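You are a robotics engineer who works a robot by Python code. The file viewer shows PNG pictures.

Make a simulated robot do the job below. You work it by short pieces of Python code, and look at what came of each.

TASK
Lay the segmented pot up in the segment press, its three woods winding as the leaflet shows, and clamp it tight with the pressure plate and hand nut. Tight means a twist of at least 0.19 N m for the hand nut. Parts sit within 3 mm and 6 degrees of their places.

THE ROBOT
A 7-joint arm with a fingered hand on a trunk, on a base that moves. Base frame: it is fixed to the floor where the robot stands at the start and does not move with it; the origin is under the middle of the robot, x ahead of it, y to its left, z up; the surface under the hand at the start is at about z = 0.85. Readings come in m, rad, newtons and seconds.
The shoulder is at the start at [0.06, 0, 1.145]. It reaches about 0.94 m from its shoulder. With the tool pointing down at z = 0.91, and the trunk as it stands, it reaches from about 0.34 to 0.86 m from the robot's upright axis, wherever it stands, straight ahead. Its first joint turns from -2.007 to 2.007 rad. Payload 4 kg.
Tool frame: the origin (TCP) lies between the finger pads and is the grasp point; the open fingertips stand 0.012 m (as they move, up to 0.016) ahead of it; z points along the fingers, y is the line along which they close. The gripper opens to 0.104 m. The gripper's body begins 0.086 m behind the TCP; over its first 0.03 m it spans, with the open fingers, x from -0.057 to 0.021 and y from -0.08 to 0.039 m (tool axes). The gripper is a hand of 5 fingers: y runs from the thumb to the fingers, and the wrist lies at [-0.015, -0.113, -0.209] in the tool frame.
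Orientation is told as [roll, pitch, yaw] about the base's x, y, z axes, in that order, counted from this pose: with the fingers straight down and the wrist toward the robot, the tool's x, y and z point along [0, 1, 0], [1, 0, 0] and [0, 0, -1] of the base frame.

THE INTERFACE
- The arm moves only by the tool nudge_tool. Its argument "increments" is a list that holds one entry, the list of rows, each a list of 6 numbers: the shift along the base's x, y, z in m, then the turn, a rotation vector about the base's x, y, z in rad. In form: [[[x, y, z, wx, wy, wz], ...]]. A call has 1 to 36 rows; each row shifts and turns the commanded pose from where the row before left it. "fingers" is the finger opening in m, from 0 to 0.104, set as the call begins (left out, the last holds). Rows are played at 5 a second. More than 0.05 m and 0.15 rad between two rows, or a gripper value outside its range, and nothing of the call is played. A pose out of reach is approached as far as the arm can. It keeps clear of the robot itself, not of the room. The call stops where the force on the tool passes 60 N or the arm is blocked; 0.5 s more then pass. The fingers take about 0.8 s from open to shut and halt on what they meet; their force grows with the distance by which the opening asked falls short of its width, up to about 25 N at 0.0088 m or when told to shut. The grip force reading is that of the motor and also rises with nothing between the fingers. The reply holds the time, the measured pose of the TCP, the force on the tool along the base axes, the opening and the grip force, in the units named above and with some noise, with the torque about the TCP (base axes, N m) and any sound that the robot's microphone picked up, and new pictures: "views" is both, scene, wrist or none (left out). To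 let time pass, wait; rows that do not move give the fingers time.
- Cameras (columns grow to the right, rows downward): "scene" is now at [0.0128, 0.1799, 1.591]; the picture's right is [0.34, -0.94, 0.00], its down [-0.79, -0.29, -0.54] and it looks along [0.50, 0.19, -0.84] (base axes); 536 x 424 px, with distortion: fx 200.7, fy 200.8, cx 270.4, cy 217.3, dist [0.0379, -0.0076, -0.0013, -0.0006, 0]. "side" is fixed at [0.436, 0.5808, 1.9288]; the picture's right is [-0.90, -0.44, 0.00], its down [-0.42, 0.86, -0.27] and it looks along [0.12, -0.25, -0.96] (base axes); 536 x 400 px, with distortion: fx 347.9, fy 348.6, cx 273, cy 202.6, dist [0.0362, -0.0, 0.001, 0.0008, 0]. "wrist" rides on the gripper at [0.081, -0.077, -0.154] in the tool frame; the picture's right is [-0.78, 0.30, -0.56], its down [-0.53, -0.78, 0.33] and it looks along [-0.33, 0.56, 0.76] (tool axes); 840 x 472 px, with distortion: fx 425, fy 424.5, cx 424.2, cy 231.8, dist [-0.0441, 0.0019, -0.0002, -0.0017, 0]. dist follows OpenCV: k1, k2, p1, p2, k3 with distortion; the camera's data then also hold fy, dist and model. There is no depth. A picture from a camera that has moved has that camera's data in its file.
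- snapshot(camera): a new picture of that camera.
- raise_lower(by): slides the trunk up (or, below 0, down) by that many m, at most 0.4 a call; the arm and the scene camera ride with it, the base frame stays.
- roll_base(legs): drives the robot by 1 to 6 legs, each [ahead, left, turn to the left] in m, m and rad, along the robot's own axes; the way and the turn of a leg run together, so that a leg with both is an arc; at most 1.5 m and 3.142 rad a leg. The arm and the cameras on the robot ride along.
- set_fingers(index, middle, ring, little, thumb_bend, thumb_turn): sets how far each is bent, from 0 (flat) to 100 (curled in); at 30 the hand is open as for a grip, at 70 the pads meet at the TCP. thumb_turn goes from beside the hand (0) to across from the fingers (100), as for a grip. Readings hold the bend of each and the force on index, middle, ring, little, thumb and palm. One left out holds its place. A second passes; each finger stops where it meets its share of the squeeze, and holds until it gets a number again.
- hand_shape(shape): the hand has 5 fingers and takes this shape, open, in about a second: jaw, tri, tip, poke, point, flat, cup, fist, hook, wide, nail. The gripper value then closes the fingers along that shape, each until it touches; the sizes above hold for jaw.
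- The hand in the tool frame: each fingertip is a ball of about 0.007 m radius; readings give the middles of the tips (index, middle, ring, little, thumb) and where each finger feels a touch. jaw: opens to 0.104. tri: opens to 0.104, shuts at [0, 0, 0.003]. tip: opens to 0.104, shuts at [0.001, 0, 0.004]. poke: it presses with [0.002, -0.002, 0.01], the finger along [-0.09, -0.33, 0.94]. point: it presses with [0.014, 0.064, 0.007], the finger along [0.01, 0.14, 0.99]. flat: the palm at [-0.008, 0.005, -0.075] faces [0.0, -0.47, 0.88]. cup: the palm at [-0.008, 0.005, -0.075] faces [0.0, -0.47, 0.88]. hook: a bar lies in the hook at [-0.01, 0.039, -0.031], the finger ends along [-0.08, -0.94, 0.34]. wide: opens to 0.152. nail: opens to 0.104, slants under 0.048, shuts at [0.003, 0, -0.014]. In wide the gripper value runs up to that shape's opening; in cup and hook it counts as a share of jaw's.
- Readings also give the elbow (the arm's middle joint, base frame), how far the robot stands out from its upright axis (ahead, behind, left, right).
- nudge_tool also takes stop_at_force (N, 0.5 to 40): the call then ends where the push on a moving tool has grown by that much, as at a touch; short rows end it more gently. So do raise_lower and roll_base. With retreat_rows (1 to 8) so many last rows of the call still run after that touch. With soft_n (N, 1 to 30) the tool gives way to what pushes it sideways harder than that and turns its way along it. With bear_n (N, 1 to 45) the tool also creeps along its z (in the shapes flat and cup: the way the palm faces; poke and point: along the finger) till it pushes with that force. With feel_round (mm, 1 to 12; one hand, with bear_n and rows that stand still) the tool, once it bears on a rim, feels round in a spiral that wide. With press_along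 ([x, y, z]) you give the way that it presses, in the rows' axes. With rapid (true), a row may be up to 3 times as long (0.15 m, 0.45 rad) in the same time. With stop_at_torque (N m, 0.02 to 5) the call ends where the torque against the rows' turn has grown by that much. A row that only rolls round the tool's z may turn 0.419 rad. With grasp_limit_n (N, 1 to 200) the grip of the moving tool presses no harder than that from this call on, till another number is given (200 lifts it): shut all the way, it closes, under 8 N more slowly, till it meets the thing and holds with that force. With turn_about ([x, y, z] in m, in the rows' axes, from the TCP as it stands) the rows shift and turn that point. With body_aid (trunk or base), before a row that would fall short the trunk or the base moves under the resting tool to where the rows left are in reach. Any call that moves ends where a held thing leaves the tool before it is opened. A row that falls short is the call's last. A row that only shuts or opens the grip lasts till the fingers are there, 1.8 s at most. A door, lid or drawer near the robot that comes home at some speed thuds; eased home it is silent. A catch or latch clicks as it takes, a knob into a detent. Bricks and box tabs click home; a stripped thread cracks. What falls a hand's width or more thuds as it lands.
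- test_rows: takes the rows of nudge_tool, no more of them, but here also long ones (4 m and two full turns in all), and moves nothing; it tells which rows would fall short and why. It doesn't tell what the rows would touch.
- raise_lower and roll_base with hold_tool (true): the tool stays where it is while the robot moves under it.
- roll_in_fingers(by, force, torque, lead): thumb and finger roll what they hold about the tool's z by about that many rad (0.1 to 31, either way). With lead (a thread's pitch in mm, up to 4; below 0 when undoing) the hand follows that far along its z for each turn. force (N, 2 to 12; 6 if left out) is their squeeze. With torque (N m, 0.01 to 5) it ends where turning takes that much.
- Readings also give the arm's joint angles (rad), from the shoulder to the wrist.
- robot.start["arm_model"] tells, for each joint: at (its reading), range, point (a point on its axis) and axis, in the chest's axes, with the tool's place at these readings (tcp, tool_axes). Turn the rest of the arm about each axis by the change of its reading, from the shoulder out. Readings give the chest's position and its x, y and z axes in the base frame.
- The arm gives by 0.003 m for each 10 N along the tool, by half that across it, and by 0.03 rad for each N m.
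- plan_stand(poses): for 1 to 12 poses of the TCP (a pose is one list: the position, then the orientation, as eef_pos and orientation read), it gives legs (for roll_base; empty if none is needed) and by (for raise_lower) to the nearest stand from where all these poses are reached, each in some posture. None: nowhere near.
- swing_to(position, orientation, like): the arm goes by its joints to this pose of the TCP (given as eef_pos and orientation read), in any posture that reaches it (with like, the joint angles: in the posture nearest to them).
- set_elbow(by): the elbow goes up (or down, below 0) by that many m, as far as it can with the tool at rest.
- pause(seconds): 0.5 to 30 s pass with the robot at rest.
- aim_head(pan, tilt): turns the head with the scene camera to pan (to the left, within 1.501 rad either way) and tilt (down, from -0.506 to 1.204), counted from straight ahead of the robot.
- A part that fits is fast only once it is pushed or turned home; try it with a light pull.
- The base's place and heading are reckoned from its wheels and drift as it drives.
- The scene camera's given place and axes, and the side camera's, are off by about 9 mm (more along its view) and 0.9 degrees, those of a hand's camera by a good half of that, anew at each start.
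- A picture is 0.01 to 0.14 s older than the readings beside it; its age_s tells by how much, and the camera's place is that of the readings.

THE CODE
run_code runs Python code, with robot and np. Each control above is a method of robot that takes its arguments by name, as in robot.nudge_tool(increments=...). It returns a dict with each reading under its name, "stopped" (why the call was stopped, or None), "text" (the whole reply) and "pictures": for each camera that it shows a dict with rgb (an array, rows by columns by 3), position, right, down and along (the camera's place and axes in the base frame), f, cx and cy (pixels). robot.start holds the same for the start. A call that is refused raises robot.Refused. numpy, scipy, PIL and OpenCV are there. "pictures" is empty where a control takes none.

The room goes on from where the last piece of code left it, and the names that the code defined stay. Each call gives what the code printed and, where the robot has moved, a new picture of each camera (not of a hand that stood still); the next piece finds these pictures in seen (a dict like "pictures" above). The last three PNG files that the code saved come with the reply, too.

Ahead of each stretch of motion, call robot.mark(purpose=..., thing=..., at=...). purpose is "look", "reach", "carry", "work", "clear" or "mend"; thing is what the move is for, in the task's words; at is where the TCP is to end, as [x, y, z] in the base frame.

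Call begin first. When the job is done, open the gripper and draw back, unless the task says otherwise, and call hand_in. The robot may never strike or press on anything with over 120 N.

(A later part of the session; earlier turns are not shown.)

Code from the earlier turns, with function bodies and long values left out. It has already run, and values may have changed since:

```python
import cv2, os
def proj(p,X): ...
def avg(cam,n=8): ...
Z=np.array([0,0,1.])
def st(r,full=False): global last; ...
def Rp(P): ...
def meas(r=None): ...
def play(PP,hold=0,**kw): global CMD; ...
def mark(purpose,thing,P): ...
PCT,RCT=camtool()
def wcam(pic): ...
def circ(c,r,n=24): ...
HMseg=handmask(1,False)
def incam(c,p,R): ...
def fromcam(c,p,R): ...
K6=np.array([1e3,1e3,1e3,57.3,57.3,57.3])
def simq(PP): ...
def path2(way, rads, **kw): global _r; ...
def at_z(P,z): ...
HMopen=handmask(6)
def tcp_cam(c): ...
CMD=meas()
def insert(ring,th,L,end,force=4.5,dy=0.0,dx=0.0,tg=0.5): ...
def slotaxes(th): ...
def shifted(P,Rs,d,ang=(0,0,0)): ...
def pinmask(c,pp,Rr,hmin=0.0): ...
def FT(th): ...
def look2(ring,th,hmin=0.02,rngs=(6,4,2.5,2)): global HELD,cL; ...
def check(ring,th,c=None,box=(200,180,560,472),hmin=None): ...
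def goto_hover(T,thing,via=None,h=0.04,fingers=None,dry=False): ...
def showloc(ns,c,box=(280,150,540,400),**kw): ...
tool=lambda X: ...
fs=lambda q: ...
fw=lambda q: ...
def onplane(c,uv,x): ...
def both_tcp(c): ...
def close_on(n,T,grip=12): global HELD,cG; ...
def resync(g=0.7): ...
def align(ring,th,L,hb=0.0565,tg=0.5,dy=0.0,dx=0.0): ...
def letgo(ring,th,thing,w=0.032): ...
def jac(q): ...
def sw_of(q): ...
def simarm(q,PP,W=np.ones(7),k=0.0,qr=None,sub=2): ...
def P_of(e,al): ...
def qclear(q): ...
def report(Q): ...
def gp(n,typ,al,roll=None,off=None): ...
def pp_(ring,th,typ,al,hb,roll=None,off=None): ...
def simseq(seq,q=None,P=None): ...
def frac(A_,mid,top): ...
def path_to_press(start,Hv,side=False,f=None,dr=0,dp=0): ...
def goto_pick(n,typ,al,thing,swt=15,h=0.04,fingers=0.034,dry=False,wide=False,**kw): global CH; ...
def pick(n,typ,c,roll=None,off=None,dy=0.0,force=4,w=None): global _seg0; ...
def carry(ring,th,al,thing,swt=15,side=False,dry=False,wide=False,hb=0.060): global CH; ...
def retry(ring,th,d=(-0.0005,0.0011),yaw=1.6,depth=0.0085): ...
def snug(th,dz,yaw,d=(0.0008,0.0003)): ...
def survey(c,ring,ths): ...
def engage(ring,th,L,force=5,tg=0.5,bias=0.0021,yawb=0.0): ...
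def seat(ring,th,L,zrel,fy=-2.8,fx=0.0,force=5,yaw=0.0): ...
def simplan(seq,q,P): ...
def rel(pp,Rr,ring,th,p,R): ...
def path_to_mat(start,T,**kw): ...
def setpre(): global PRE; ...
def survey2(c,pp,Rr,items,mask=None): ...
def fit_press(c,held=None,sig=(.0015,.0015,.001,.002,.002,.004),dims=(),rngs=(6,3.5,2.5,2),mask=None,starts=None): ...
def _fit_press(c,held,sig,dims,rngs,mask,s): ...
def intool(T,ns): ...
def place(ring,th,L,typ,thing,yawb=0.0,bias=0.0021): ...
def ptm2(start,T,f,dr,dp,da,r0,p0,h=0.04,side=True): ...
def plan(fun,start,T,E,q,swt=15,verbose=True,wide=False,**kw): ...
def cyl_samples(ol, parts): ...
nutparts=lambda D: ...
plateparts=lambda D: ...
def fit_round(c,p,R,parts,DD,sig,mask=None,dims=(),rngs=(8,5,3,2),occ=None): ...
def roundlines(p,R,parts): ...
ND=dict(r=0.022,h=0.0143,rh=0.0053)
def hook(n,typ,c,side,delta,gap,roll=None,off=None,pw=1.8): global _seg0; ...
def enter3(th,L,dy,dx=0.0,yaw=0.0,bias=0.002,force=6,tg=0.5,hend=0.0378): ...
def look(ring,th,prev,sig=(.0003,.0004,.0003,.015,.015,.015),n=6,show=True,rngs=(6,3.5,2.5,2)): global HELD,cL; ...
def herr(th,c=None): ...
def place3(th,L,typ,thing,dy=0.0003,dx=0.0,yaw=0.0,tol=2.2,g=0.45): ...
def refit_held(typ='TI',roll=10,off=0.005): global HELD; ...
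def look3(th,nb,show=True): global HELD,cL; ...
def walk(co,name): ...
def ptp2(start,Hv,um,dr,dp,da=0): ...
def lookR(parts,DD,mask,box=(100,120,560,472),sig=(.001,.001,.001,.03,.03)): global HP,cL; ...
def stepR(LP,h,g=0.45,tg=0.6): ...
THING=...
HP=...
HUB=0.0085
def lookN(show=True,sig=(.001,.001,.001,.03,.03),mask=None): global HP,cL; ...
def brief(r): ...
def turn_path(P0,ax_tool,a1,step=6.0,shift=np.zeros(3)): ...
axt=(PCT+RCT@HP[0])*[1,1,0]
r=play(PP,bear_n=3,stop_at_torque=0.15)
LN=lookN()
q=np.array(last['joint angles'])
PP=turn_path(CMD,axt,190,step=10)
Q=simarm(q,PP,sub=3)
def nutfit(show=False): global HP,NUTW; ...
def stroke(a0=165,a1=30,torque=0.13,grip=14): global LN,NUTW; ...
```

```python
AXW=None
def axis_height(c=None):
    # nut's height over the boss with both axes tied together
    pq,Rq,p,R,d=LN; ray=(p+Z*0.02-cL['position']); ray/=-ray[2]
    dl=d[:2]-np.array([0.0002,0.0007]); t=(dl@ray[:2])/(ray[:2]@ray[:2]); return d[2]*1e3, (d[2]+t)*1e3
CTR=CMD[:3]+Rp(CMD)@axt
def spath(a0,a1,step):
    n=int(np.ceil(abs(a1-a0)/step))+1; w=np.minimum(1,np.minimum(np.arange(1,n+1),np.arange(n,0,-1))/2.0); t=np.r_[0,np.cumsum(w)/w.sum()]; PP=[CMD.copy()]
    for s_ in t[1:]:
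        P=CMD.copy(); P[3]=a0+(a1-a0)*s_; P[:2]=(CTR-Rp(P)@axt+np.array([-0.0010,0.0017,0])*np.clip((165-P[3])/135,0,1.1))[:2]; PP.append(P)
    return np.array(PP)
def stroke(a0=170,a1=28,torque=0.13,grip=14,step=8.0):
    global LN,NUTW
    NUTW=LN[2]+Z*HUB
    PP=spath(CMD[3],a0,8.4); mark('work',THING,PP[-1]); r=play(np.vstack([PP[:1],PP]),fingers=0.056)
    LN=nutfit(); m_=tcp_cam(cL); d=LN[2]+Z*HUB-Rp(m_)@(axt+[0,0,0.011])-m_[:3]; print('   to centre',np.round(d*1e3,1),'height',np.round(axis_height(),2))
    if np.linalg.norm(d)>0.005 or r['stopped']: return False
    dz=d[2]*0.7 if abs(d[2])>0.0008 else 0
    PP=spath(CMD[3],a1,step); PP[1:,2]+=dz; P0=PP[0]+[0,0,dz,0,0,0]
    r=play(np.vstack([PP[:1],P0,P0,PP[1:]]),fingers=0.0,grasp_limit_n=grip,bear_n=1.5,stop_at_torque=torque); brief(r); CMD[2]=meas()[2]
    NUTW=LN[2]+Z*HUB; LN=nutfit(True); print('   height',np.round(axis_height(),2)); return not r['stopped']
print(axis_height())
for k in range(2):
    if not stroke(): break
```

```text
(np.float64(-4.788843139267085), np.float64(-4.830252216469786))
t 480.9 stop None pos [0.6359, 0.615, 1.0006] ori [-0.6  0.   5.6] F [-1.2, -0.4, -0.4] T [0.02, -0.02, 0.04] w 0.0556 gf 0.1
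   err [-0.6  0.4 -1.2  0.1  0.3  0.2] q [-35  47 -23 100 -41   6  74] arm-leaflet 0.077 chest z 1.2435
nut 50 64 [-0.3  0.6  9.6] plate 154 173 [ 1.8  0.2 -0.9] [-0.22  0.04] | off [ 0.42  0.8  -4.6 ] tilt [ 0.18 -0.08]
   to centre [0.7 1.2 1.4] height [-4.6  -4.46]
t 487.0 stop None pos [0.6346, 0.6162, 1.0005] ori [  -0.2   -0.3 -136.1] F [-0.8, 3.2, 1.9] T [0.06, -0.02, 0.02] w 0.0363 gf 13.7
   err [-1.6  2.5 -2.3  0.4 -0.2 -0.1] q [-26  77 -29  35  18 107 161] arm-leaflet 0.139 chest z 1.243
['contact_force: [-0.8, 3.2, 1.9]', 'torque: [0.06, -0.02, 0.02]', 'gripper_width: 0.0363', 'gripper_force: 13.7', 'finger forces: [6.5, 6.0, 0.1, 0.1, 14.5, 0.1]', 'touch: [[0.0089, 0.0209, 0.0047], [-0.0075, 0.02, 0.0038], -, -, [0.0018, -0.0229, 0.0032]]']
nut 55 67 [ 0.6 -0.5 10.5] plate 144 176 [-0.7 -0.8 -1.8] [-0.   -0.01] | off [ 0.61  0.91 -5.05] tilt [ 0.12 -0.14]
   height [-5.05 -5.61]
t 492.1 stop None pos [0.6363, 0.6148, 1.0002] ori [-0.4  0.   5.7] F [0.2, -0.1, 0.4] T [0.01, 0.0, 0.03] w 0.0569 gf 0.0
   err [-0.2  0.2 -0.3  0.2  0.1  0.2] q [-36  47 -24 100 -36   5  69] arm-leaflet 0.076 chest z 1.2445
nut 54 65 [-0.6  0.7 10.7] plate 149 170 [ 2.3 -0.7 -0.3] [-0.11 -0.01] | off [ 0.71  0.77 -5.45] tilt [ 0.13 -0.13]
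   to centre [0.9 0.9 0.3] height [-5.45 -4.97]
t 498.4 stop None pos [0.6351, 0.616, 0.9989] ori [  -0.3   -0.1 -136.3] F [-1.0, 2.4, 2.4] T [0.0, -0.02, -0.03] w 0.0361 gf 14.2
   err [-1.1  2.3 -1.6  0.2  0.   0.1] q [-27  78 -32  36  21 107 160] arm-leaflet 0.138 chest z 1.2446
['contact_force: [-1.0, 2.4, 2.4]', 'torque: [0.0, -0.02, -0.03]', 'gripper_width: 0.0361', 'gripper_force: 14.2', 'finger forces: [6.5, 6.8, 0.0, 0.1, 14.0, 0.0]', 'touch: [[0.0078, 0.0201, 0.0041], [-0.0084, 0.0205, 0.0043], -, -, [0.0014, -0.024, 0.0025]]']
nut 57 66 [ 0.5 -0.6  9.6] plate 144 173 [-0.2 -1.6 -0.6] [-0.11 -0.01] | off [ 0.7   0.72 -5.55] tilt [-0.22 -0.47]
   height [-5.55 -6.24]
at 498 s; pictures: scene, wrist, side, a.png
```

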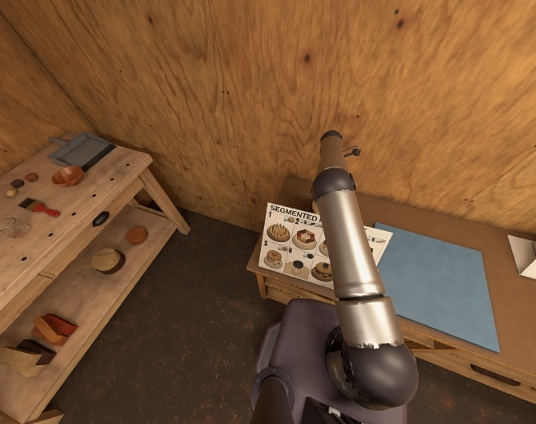

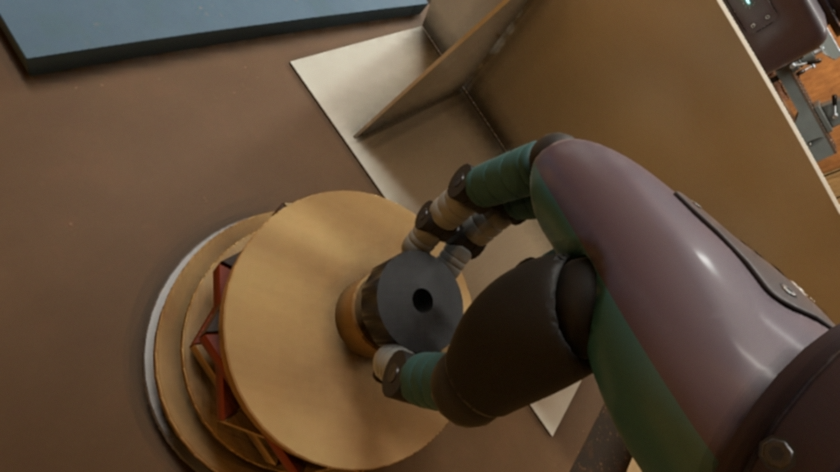

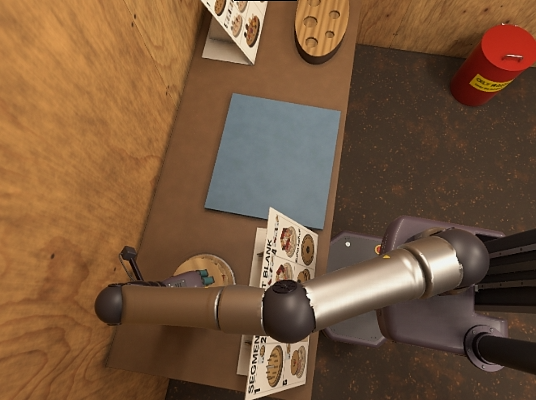

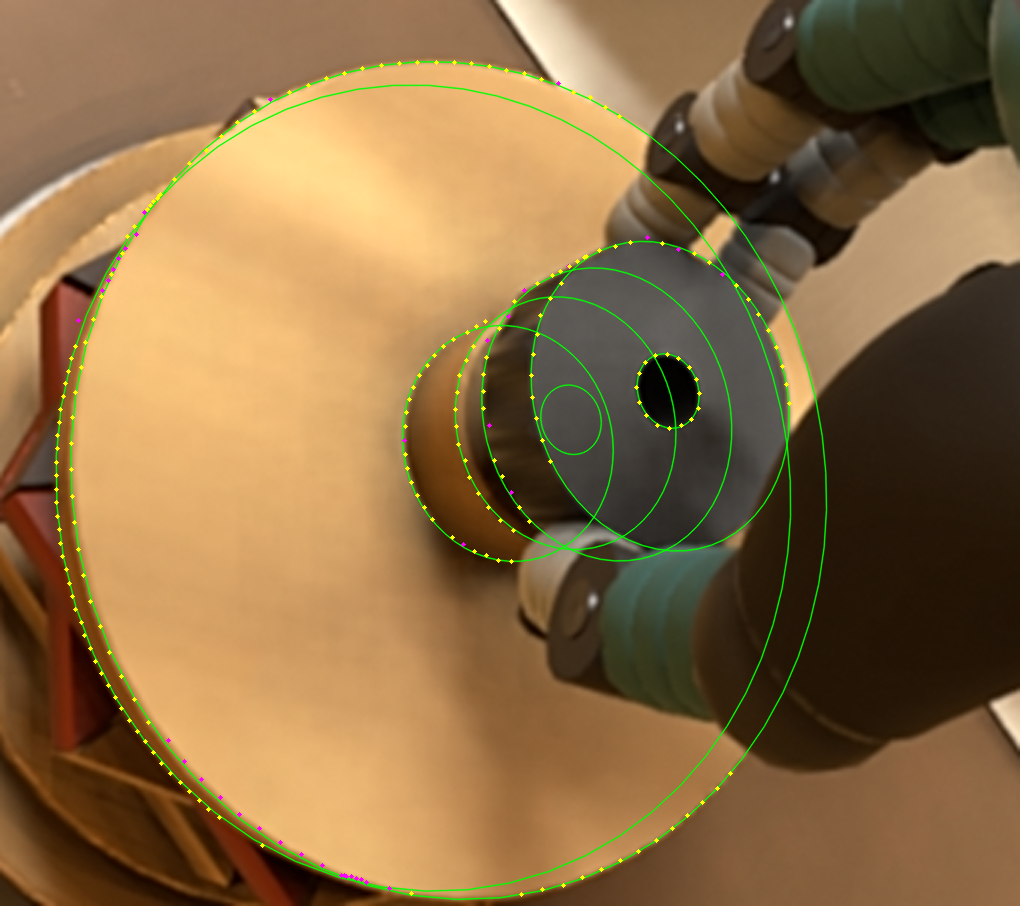

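```python
NUTW=LN[2]+Z*HUB; AXW=np.array([0.6363,0.6145])
axt=np.array([0.0008,0,0]); P1=CMD.copy(); P1[3]=100; P1[:2]=AXW-(Rp(P1)@axt)[:2]; P1[2]=meas()[2]+0.022
n=10; t=np.linspace(0,1,n+1); t=t*t*(3-2*t)*0.4+t*0.6; PP=np.array([CMD+(P1-CMD)*s_ for s_ in t]); PP[:,2]=CMD[2]+(P1[2]-CMD[2])*np.clip(t*1.3,0,1); print(np.abs(np.diff(PP[:,3])).max())
mark('work',THING,P1); r=play(np.vstack([PP[:1],PP]),fingers=0.056)
r=robot.hand_shape(shape='tip'); st(r); print(r['fingertips'])
c=wcam(avg('wrist',8))
p,R,D,i=fit_round(c,NUTW,np.eye(3),nutparts,ND,[.003,.003,.001,.01,.01],HMseg); HP=incam(c,p,R); LN=lookN(sig=(.0007,.0007,.001,.01,.01)); print(np.round(axis_height(),2))
```

```text
8.582400000000007
t 502.0 stop None pos [0.6358, 0.614, 1.0209] ori [ -0.5   0.  -64.2] F [0.2, 0.9, 0.1] T [0.01, -0.02, 0.02] w 0.0567 gf 0.0
   err [ 0.2 -0.2  0.   0.3  0.2  0.2] q [-45  60 -34  73  -8  62 107] arm-leaflet 0.14 chest z 1.2445
t 502.9 stop None pos [0.6363, 0.6136, 1.0206] ori [ -0.4   0.  -64.3] F [0.5, 0.1, -0.3] T [-0.03, -0.01, 0.02] w 0.1028 gf 0.0
[[0.0008, 0.0586, 0.0026], [-0.0091, -0.0038, -0.0451], [-0.0251, -0.0073, -0.0565], [-0.0373, -0.009, -0.0619], [-0.0001, -0.0592, 0.0016]]
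nut 65 79 [ 1.3 -0.8 31.5] plate 139 183 [ 1. -1. -0.] [-0.05 -0.11] | off [ 0.85  0.8  -5.67] tilt [-0.02 -0.31]
[-5.67 -6.17]
at 503 s; pictures: scene, wrist, side, a.png
```

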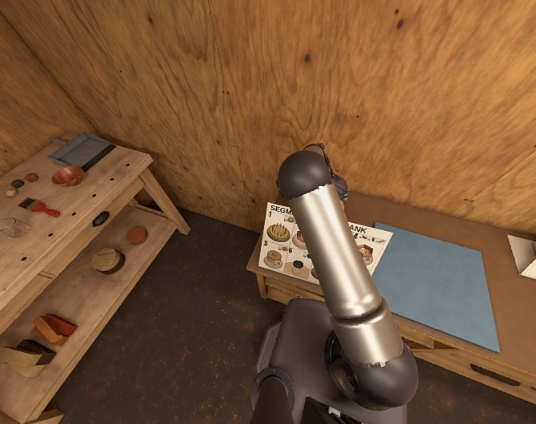

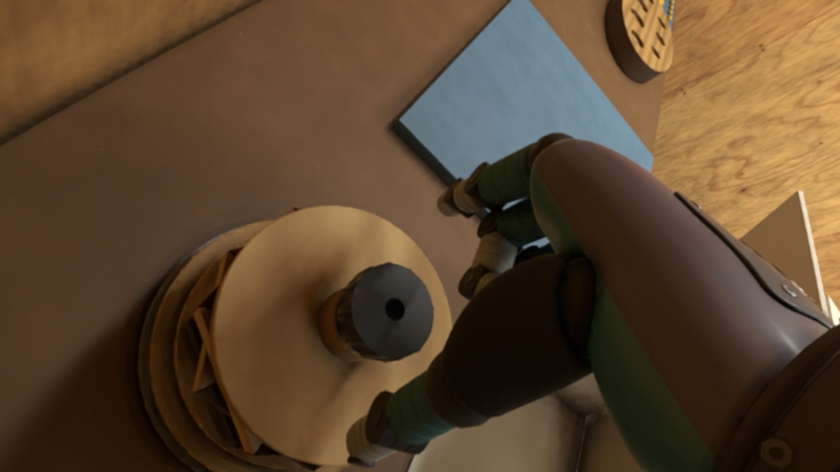

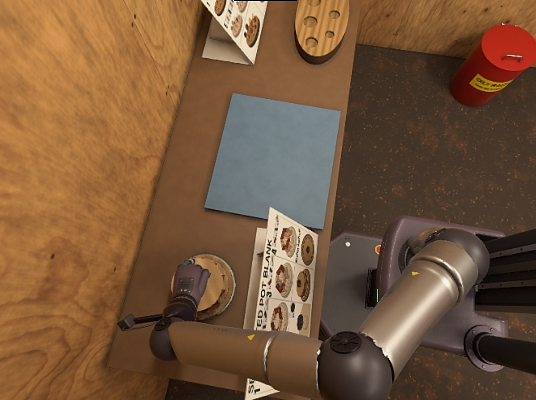

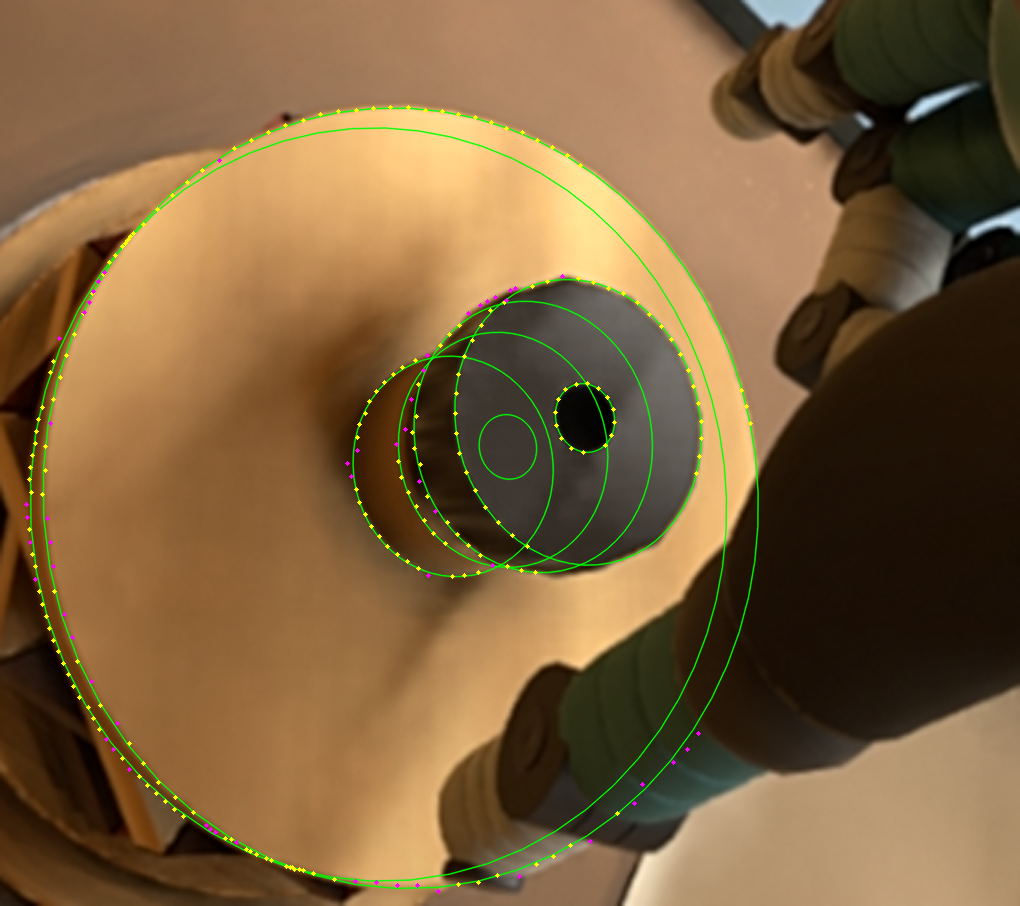

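```python
ptn=PCT+RCT@HP[0]; T1=CMD.copy(); T1[:3]+=Rp(CMD)@(ptn-[0.0005,-0.0003,0.0107]); mark('reach',THING,T1)
PP=np.array([CMD+(T1-CMD)*s_ for s_ in (0,0.12,0.35,0.6,0.82,0.95,1)]); r=play(PP,fingers=0.054,stop_at_force=5)
NUTW=LN[2]+Z*HUB; LN=nutfit(); print(np.round(axis_height(),2))
if not r['stopped']:
    mark('work',THING,at_z(CMD,CMD[2]-0.0015)); r=robot.roll_in_fingers(by=6.3,force=8,torque=0.25,lead=1.5); st(r); brief(r); CMD[2]=meas()[2]
    NUTW=LN[2]+Z*(HUB-0.001); LN=nutfit(True); print(np.round(axis_height(),2))
```

```text
t 505.1 stop None pos [0.6341, 0.6133, 1.0007] ori [ -0.4   0.  -64.3] F [0.0, 0.3, 0.0] T [-0.01, -0.01, 0.01] w 0.0531 gf 0.0
   err [-1.9 -1.5  0.6  0.2  0.1  0.2] q [-45  62 -34  73  -7  61 109] arm-leaflet 0.124 chest z 1.2446
nut 55 68 [ 1.7 -0.1 11.3] plate 140 183 [ 0.9  0.4 -1.1] [-0.03 -0.1 ] | off [ 0.64  0.79 -5.55] tilt [ 0.15 -0.05]
[-5.55 -5.88]
t 527.8 stop None pos [0.6344, 0.6146, 0.9996] ori [ -0.4   0.  -64.3] F [0.0, 0.3, 0.2] T [-0.02, 0.03, 0.0] w 0.047 gf 0.1
['contact_force: [0.0, 0.3, 0.2]', 'mean force: [0.28, -0.24, 0.11]', 'torque: [-0.02, 0.03, 0.0]', 'gripper_width: 0.047', 'gripper_force: 0.1', 'finger forces: [0.0, 0.0, 0.0, 0.0, 0.1, 0.1]', 'fingers rolled: 6.248', 'strokes: 10']
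nut 53 68 [ 1.9  0.6 12. ] plate 138 180 [ 0.6  1.4 -0.9] [ 0.   -0.22] | off [ 0.8   0.92 -7.29] tilt [ 0.24 -0.02]
[-7.29 -7.86]
at 528 s; pictures: scene, wrist, side, a.png
```

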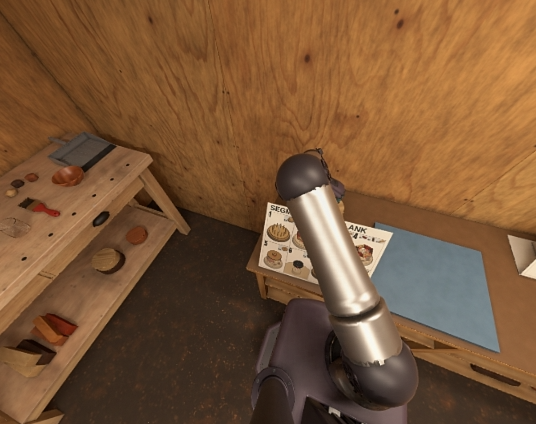

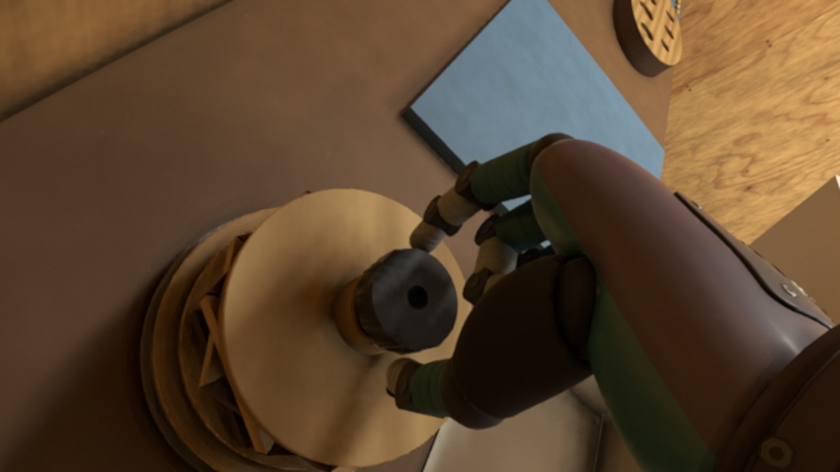

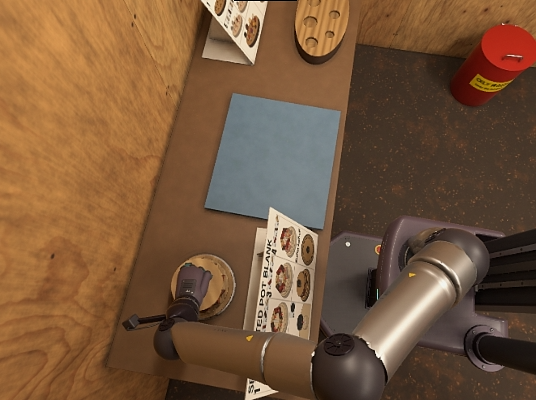

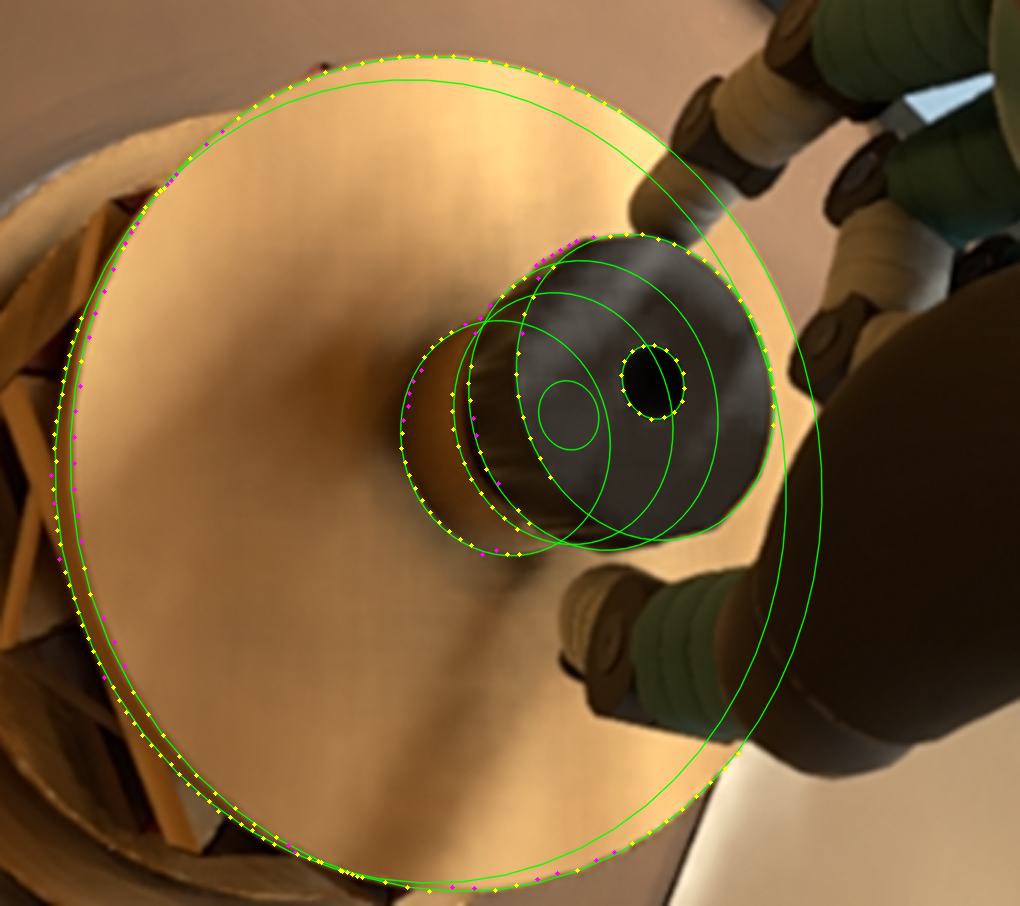

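```python
mark('work',THING,at_z(CMD,CMD[2]-0.004)); r=robot.roll_in_fingers(by=18.5,force=8,torque=0.28,lead=1.8); st(r); brief(r); print(r['stopped']); CMD[2:]=meas()[2:]
NUTW=LN[2]+Z*(HUB-0.003); LN=nutfit(True); print(np.round(axis_height(),2))
```

```text
t 602.4 stop the grip shut on nothing pos [0.6081, 0.6078, 0.9933] ori [ -1.4  -0.7 -60.8] F [0.1, -0.6, 0.4] T [-0.02, 0.01, -0.02] w 0.0001 gf 9.3
['contact_force: [0.1, -0.6, 0.4]', 'mean force: [-0.6, -1.0, -0.05]', 'torque: [-0.02, 0.01, -0.02]', 'gripper_width: 0.0001', 'gripper_force: 9.3', 'finger forces: [0.1, 0.0, 0.0, 0.1, 0.0, 0.0]', 'fingers rolled: 9.39', 'strokes: 15', 'stopped: the grip shut on nothing']
the grip shut on nothing
nut 72 93 [29.   8.   7.7] plate 137 183 [ 2.3  1.  -1.5] [-0.02 -0.17] | off [ 0.71  0.82 -9.57] tilt [ 0.2  -0.13]
[-9.57 -9.77]
at 602 s; pictures: scene, wrist, side, a.png
```

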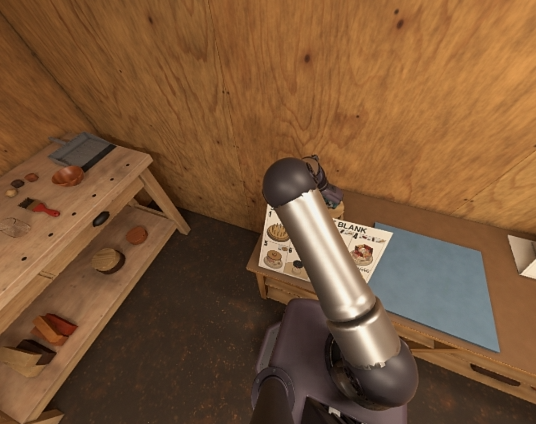

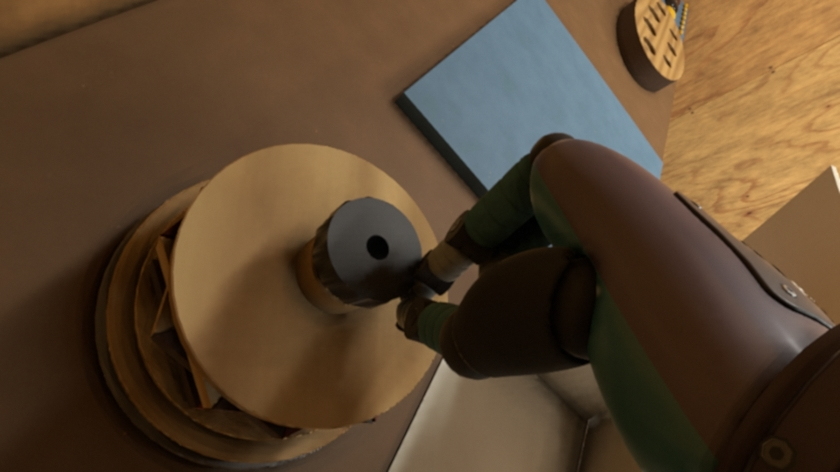

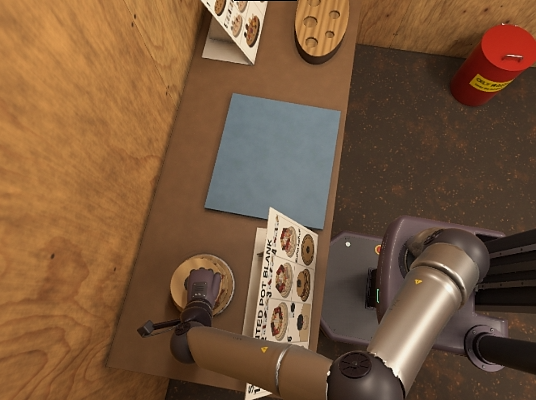

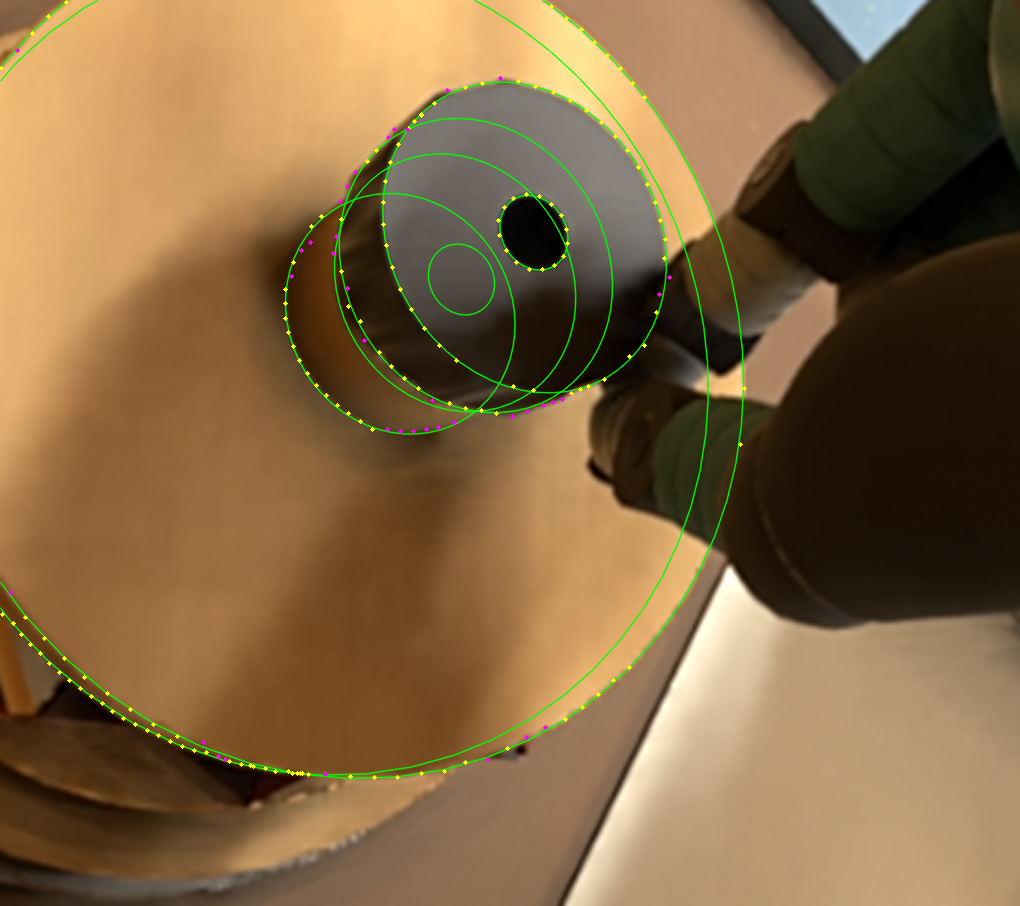

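```python
CMD=(meas()+tcp_cam(cL))/2; NUTW=LN[2]+Z*HUB; print(CMD,NUTW)
axt=np.array([-0.0005,-0.0003,0]); P1=np.r_[0,0,NUTW[2]+0.011+0.024,150,0,0.]; P1[:2]=np.array([0.6368,0.6150])-(Rp(P1)@axt)[:2]
A_=at_z(CMD,P1[2]+0.002); A_[:3]-=Rp(CMD)@np.array([0.002,0,0])
PP=path2([A_,P1],[0.006],v=0.008,w=0.14,acc=0.5,start=CMD); print(len(PP),simq(PP)); print(np.round((PP-CMD)*[1e3,1e3,1e3,1,1,1],1))
mark('mend',THING,P1); r=play(PP,fingers=0.0)
r=robot.hand_shape(shape='tri'); st(r)
c=wcam(avg('wrist',8))
p,R,D,i=fit_round(c,NUTW,np.eye(3),nutparts,ND,[.003,.003,.001,.01,.01],HMseg); HP=incam(c,p,R); LN=lookN(sig=(.0007,.0007,.001,.01,.01)); print(np.round(axis_height(),2))
```

```text
[  0.6086   0.6083   0.9932 103.6545   1.3819  -0.6618] [0.6383 0.6159 0.9849]
11 every row is in reach
[[ 0.   0.   0.   0.   0.   0. ]
 [-0.2 -0.1  4.   0.   0.   0. ]
 [-0.7 -0.4 11.9  0.   0.   0. ]
 [-1.2 -0.7 19.8  0.   0.   0. ]
 [-0.  -0.5 27.3  2.5 -0.1  0. ]
 [ 5.1  0.9 28.2 10.5 -0.3  0.2]
 [10.3  2.2 27.9 18.5 -0.6  0.3]
 [15.6  3.6 27.5 26.4 -0.8  0.4]
 [20.8  5.  27.2 34.4 -1.   0.5]
 [26.   6.4 26.8 42.4 -1.3  0.6]
 [28.6  7.1 26.7 46.3 -1.4  0.7]]
t 605.0 stop None pos [0.6368, 0.6175, 1.0205] ori [ -0.1   0.1 -14.6] F [-0.4, 0.1, 0.4] T [0.03, 0.01, -0.02] w 0.0001 gf 13.8
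   err [-0.4  2.1  0.6 -0.1  0.1  0.1] q [-45  49 -32  95 -20  21  75] arm-leaflet 0.1 chest z 1.2452
t 606.0 stop None pos [0.637, 0.6176, 1.0205] ori [ -0.1   0.1 -14.6] F [-0.1, 0.8, -1.1] T [0.05, -0.02, -0.02] w 0.0958 gf 0.0
nut 62 80 [-0.2  0.8 35.4] plate 131 170 [ 3.9  1.1 -0.7] [-0.14  0.29] | off [ 0.42  1.04 -9.42] tilt [ 0.18 -0.01]
[-9.42 -9.72]
at 606 s; pictures: scene, wrist, side, a.png
```

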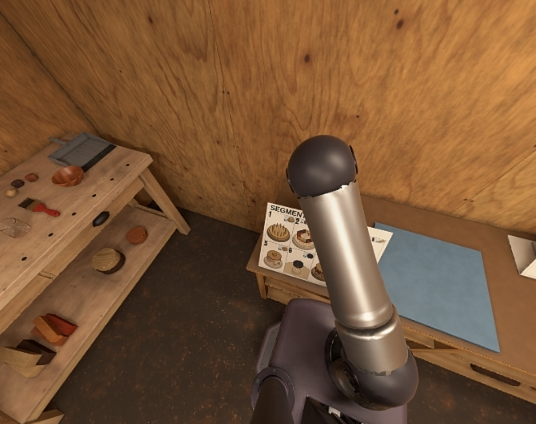

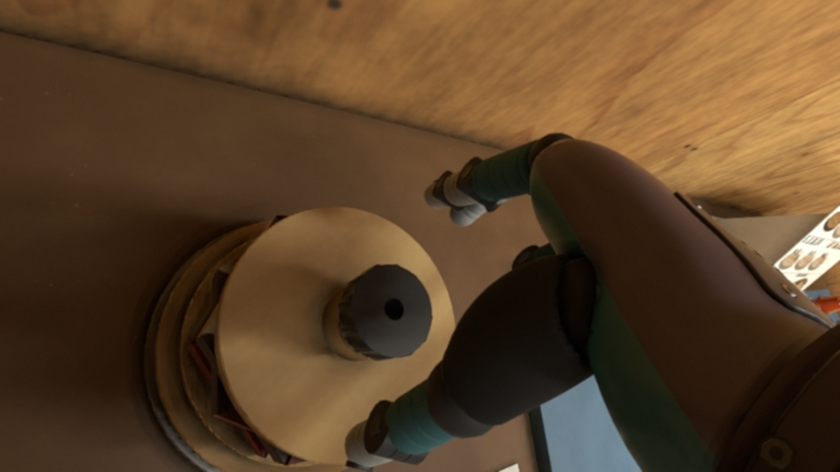

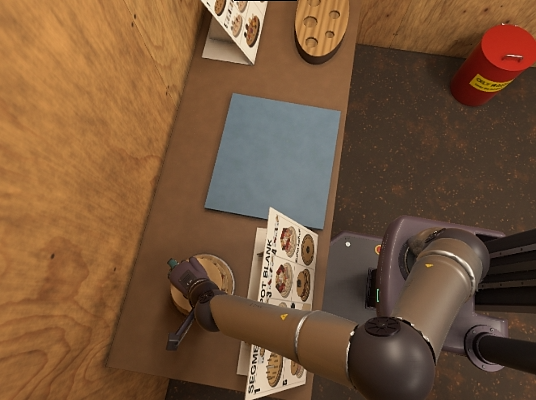

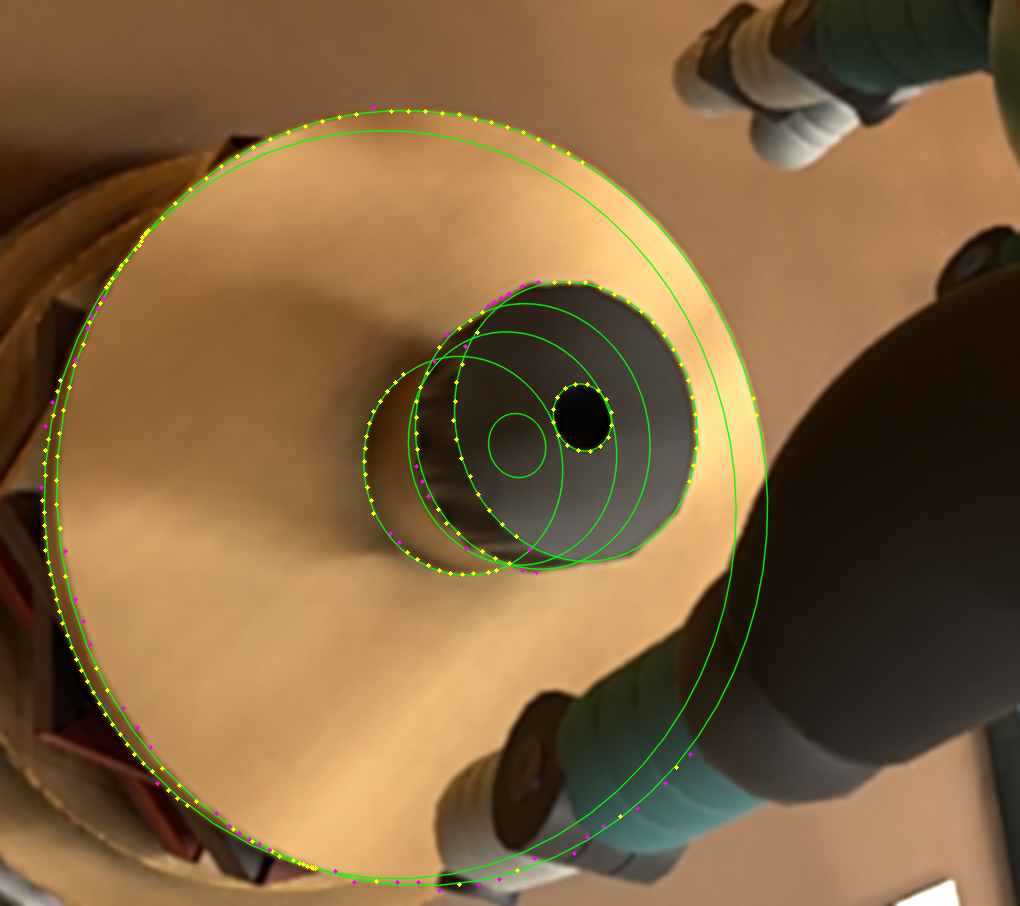

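```python
ptn=PCT+RCT@HP[0]; T1=CMD.copy(); T1[:3]+=Rp(CMD)@(ptn-[-0.0005,-0.0003,0.0105])+0.4*(tcp_cam(cL)[:3]-CMD[:3]); mark('reach',THING,T1)
PP=np.array([CMD+(T1-CMD)*s_ for s_ in (0,0.12,0.35,0.6,0.82,0.95,1)]); r=play(PP,fingers=0.056,stop_at_force=5)
NUTW=LN[2]+Z*HUB; LN=nutfit(); print(np.round(axis_height(),2)); ptn=PCT+RCT@HP[0]
if not r['stopped'] and np.linalg.norm(ptn-[-0.0005,-0.0003,0.0105])<0.004:
    d=Rp(CMD)@(ptn-[-0.0005,-0.0003,0.0105]); d=np.where(np.abs(d)>0.001,d*0.6,0)
    r=play(np.array([CMD,CMD+np.r_[d,0,0,0]]),hold=3,fingers=0.0,grasp_limit_n=15); brief(r)
    CTR=CMD[:3]+Rp(CMD)@axt; PP=spath(CMD[3],40,5.0); mark('work',THING,PP[-1]); r=play(PP,stop_at_torque=0.11,hold=2); brief(r)
    NUTW=LN[2]+Z*HUB; LN=nutfit(True); print(np.round(axis_height(),2),CMD)
```

```text
t 608.3 stop None pos [0.6379, 0.6165, 0.9969] ori [ -0.1   0.1 -14.6] F [-0.1, -0.4, 0.7] T [0.0, 0.01, 0.0] w 0.0548 gf 0.1
   err [-1.3  0.6  1.4 -0.1  0.1  0.1] q [-45  52 -32  94 -19  18  76] arm-leaflet 0.081 chest z 1.2452
nut 46 63 [ 0.1 -1.1 10.8] plate 146 163 [ 2.2  1.3 -1.1] [-0.2   0.04] | off [ 0.41  1.03 -9.31] tilt [0.23 0.13]
[-9.31 -9.57]
t 610.5 stop None pos [0.6379, 0.6165, 0.997] ori [  0.1   0.2 -14.7] F [0.1, 0.2, 0.4] T [-0.01, 0.05, 0.0] w 0.0359 gf 10.7
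   err [-1.3  0.6  1.5 -0.2 -0.1  0.2] q [-45  52 -32  94 -19  18  76] arm-leaflet 0.081 chest z 1.2452
['contact_force: [0.1, 0.2, 0.4]', 'mean force: [0.04, 0.1, -0.04]', 'torque: [-0.01, 0.05, 0.0]', 'gripper_width: 0.0359', 'gripper_force: 10.7', 'finger forces: [4.9, 5.0, 0.0, 0.0, 10.0, 0.0]', 'touch: [[0.0082, 0.0203, 0.004], [-0.0083, 0.0198, 0.0042], -, -, [-0.0019, -0.0242, 0.0038]]']
t 611.7 stop stopped in row 4: the torque grew by the amount asked; the commanded pose is now the measured one pos [0.6399, 0.6171, 0.9961] ori [ -0.2   0.1 -21.9] F [1.7, 1.8, -0.1] T [0.03, 0.0, 0.18] w 0.0348 gf 13.7
t: 611.7
   err [  1.8   0.5   0.6 102.6   0.2   0.1] q [-47  54 -34  92 -16  24  81] arm-leaflet 0.087 chest z 1.2451
['contact_force: [1.7, 1.8, -0.1]', 'torque: [0.03, 0.0, 0.18]', 'gripper_width: 0.0348', 'gripper_force: 13.7', 'finger forces: [7.5, 6.9, 0.0, 0.0, 12.1, 0.0]', 'touch: [[0.0066, 0.0188, 0.004], [-0.0083, 0.0202, 0.0035], -, -, [-0.0015, -0.0234, 0.0031]]', 'stopped in row 4: the torque grew by the amount asked; the commanded pose is now the measured one']
nut 49 64 [-1.5 -1.  11.1] plate 131 156 [ 1.9  0.7 -0. ] [-0.16 -0.13] | off [ 0.69  0.9  -9.61] tilt [ 0.31 -0.3 ]
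[-9.61 -9.61] [  0.6399   0.6171   0.9961 142.5561   0.1719   0.1146]
at 612 s; pictures: scene, wrist, side, a.png
```

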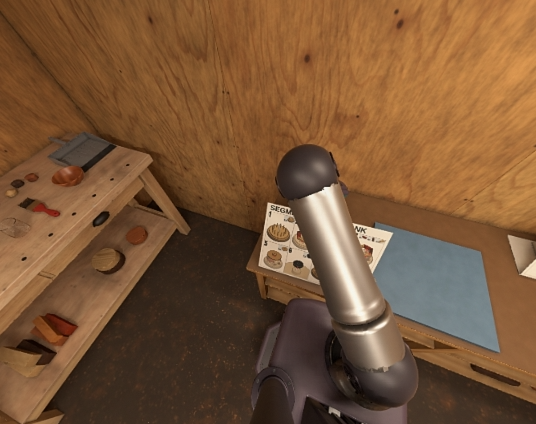

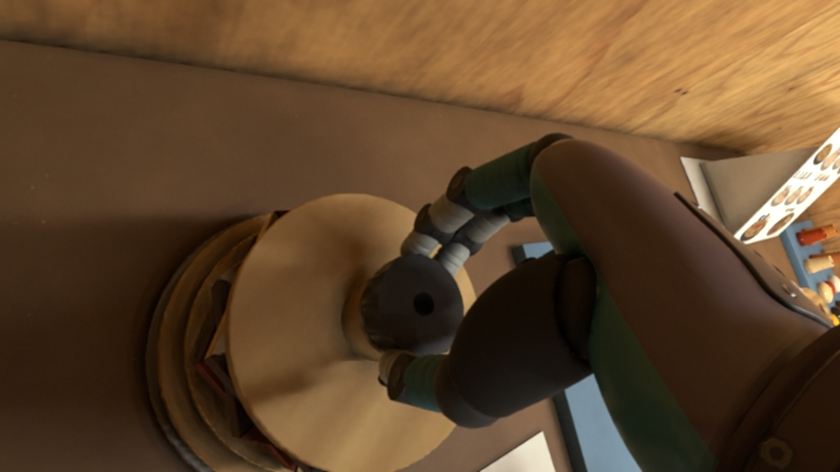

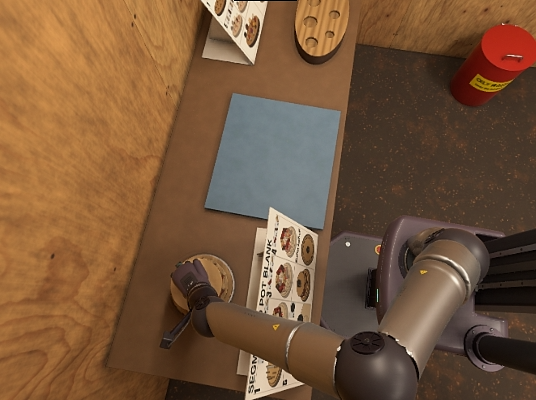

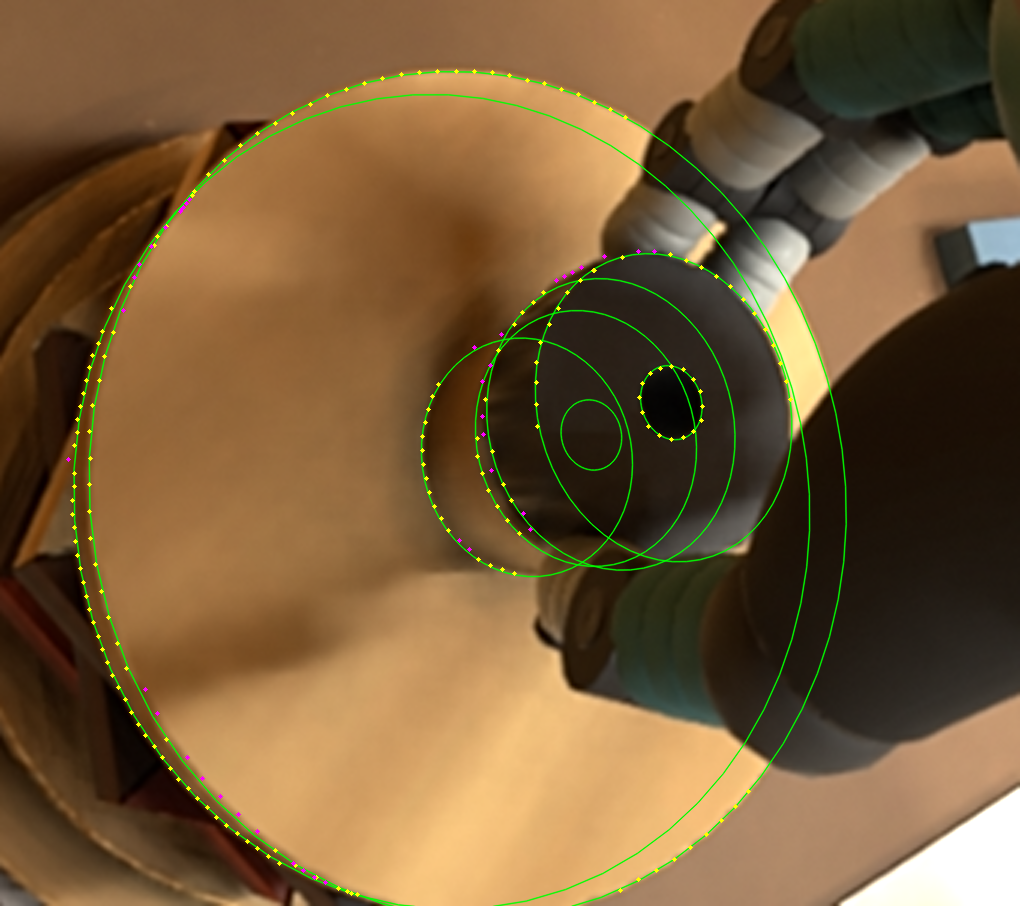

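```python
def presshead(c):
    p,R=fromcam(c,*HP); mk=HMopen.copy(); pq,Rq=LN[0],LN[1]
    cv2.fillConvexPoly(mk,cv2.convexHull(np.round(proj(c,pq+np.vstack([circ([0,0,0],0.0708),circ([0,0,0.0112],0.0708)])@Rq.T)).astype(np.int32)),1)
    pp,Rr,Dp,ip=fit_press(c,None,sig=(.003,.003,.0006,.002,.002,.03),mask=mk,starts=[(0,0),(0.002,0.001),(0.003,0),(0,0.002),(-0.002,0)]); print('press',np.round(ip['x']*K6,2),ip['good'],ip['n'],'plate above disc',round((pq-pp)[2]*1e3,1)); return pp,Rr,Dp,ip
o=presshead(cL); cBefore=cL
PP=turn_path(CMD,axt,CMD[3]-24,step=1.2,shift=np.array([0.0003,0.0003,0])); mark('work',THING,PP[-1])
r=play(PP,stop_at_torque=0.11,grasp_limit_n=18,hold=2); brief(r)
ts=[r['torque'][2]]
for k in range(2):
    r=robot.pause(seconds=0.5); ts.append(r['torque'][2])
st(r); print(ts,CMD)
NUTW=LN[2]+Z*HUB; LN=nutfit(True); print(np.round(axis_height(),2)); o=presshead(cL)
```

```text
press [ 1.12  0.48  0.24 -0.02  0.01  0.65] 90 128 plate above disc 57.0
t 613.0 stop stopped in row 4: the torque grew by the amount asked; the commanded pose is now the measured one pos [0.6403, 0.6173, 0.9958] ori [ -0.5   0.3 -23.2] F [-1.2, -0.4, -0.3] T [0.01, 0.01, 0.29] w 0.0347 gf 17.6
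t: 613.0
   err [-0.   0.1 -0.3 22.7  0.3  0.2] q [-47  55 -34  91 -15  26  81] arm-leaflet 0.089 chest z 1.2452
['contact_force: [-1.2, -0.4, -0.3]', 'torque: [0.01, 0.01, 0.29]', 'gripper_width: 0.0347', 'gripper_force: 17.6', 'finger forces: [9.1, 8.9, 0.0, 0.0, 17.5, 0.1]', 'touch: [[0.0069, 0.0191, 0.0036], [-0.0078, 0.0205, 0.0036], -, -, [-0.0021, -0.0248, 0.0034]]', 'stopped in row 4: the torque grew by the amount asked; the commanded pose is now the measured one']
t 614.0 stop None pos [0.6404, 0.6173, 0.9958] ori [ -0.5   0.3 -23.2] F [-1.2, -1.2, -0.3] T [0.0, 0.0, 0.32] w 0.0347 gf 18.0
[0.29, 0.35, 0.32] [  0.6403   0.6173   0.9958 141.2975   0.4584   0.2865]
nut 46 63 [-1.5 -1.7 10.3] plate 132 158 [ 2.7  1.1 -0.6] [-0.14 -0.1 ] | off [ 0.5   1.21 -9.14] tilt [ 0.31 -0.07]
[-9.14 -9.67]
press [ 1.8   0.93  0.27 -0.    0.02  0.37] 87 127 plate above disc 56.4
at 614 s; pictures: scene, wrist, side, a.png
```

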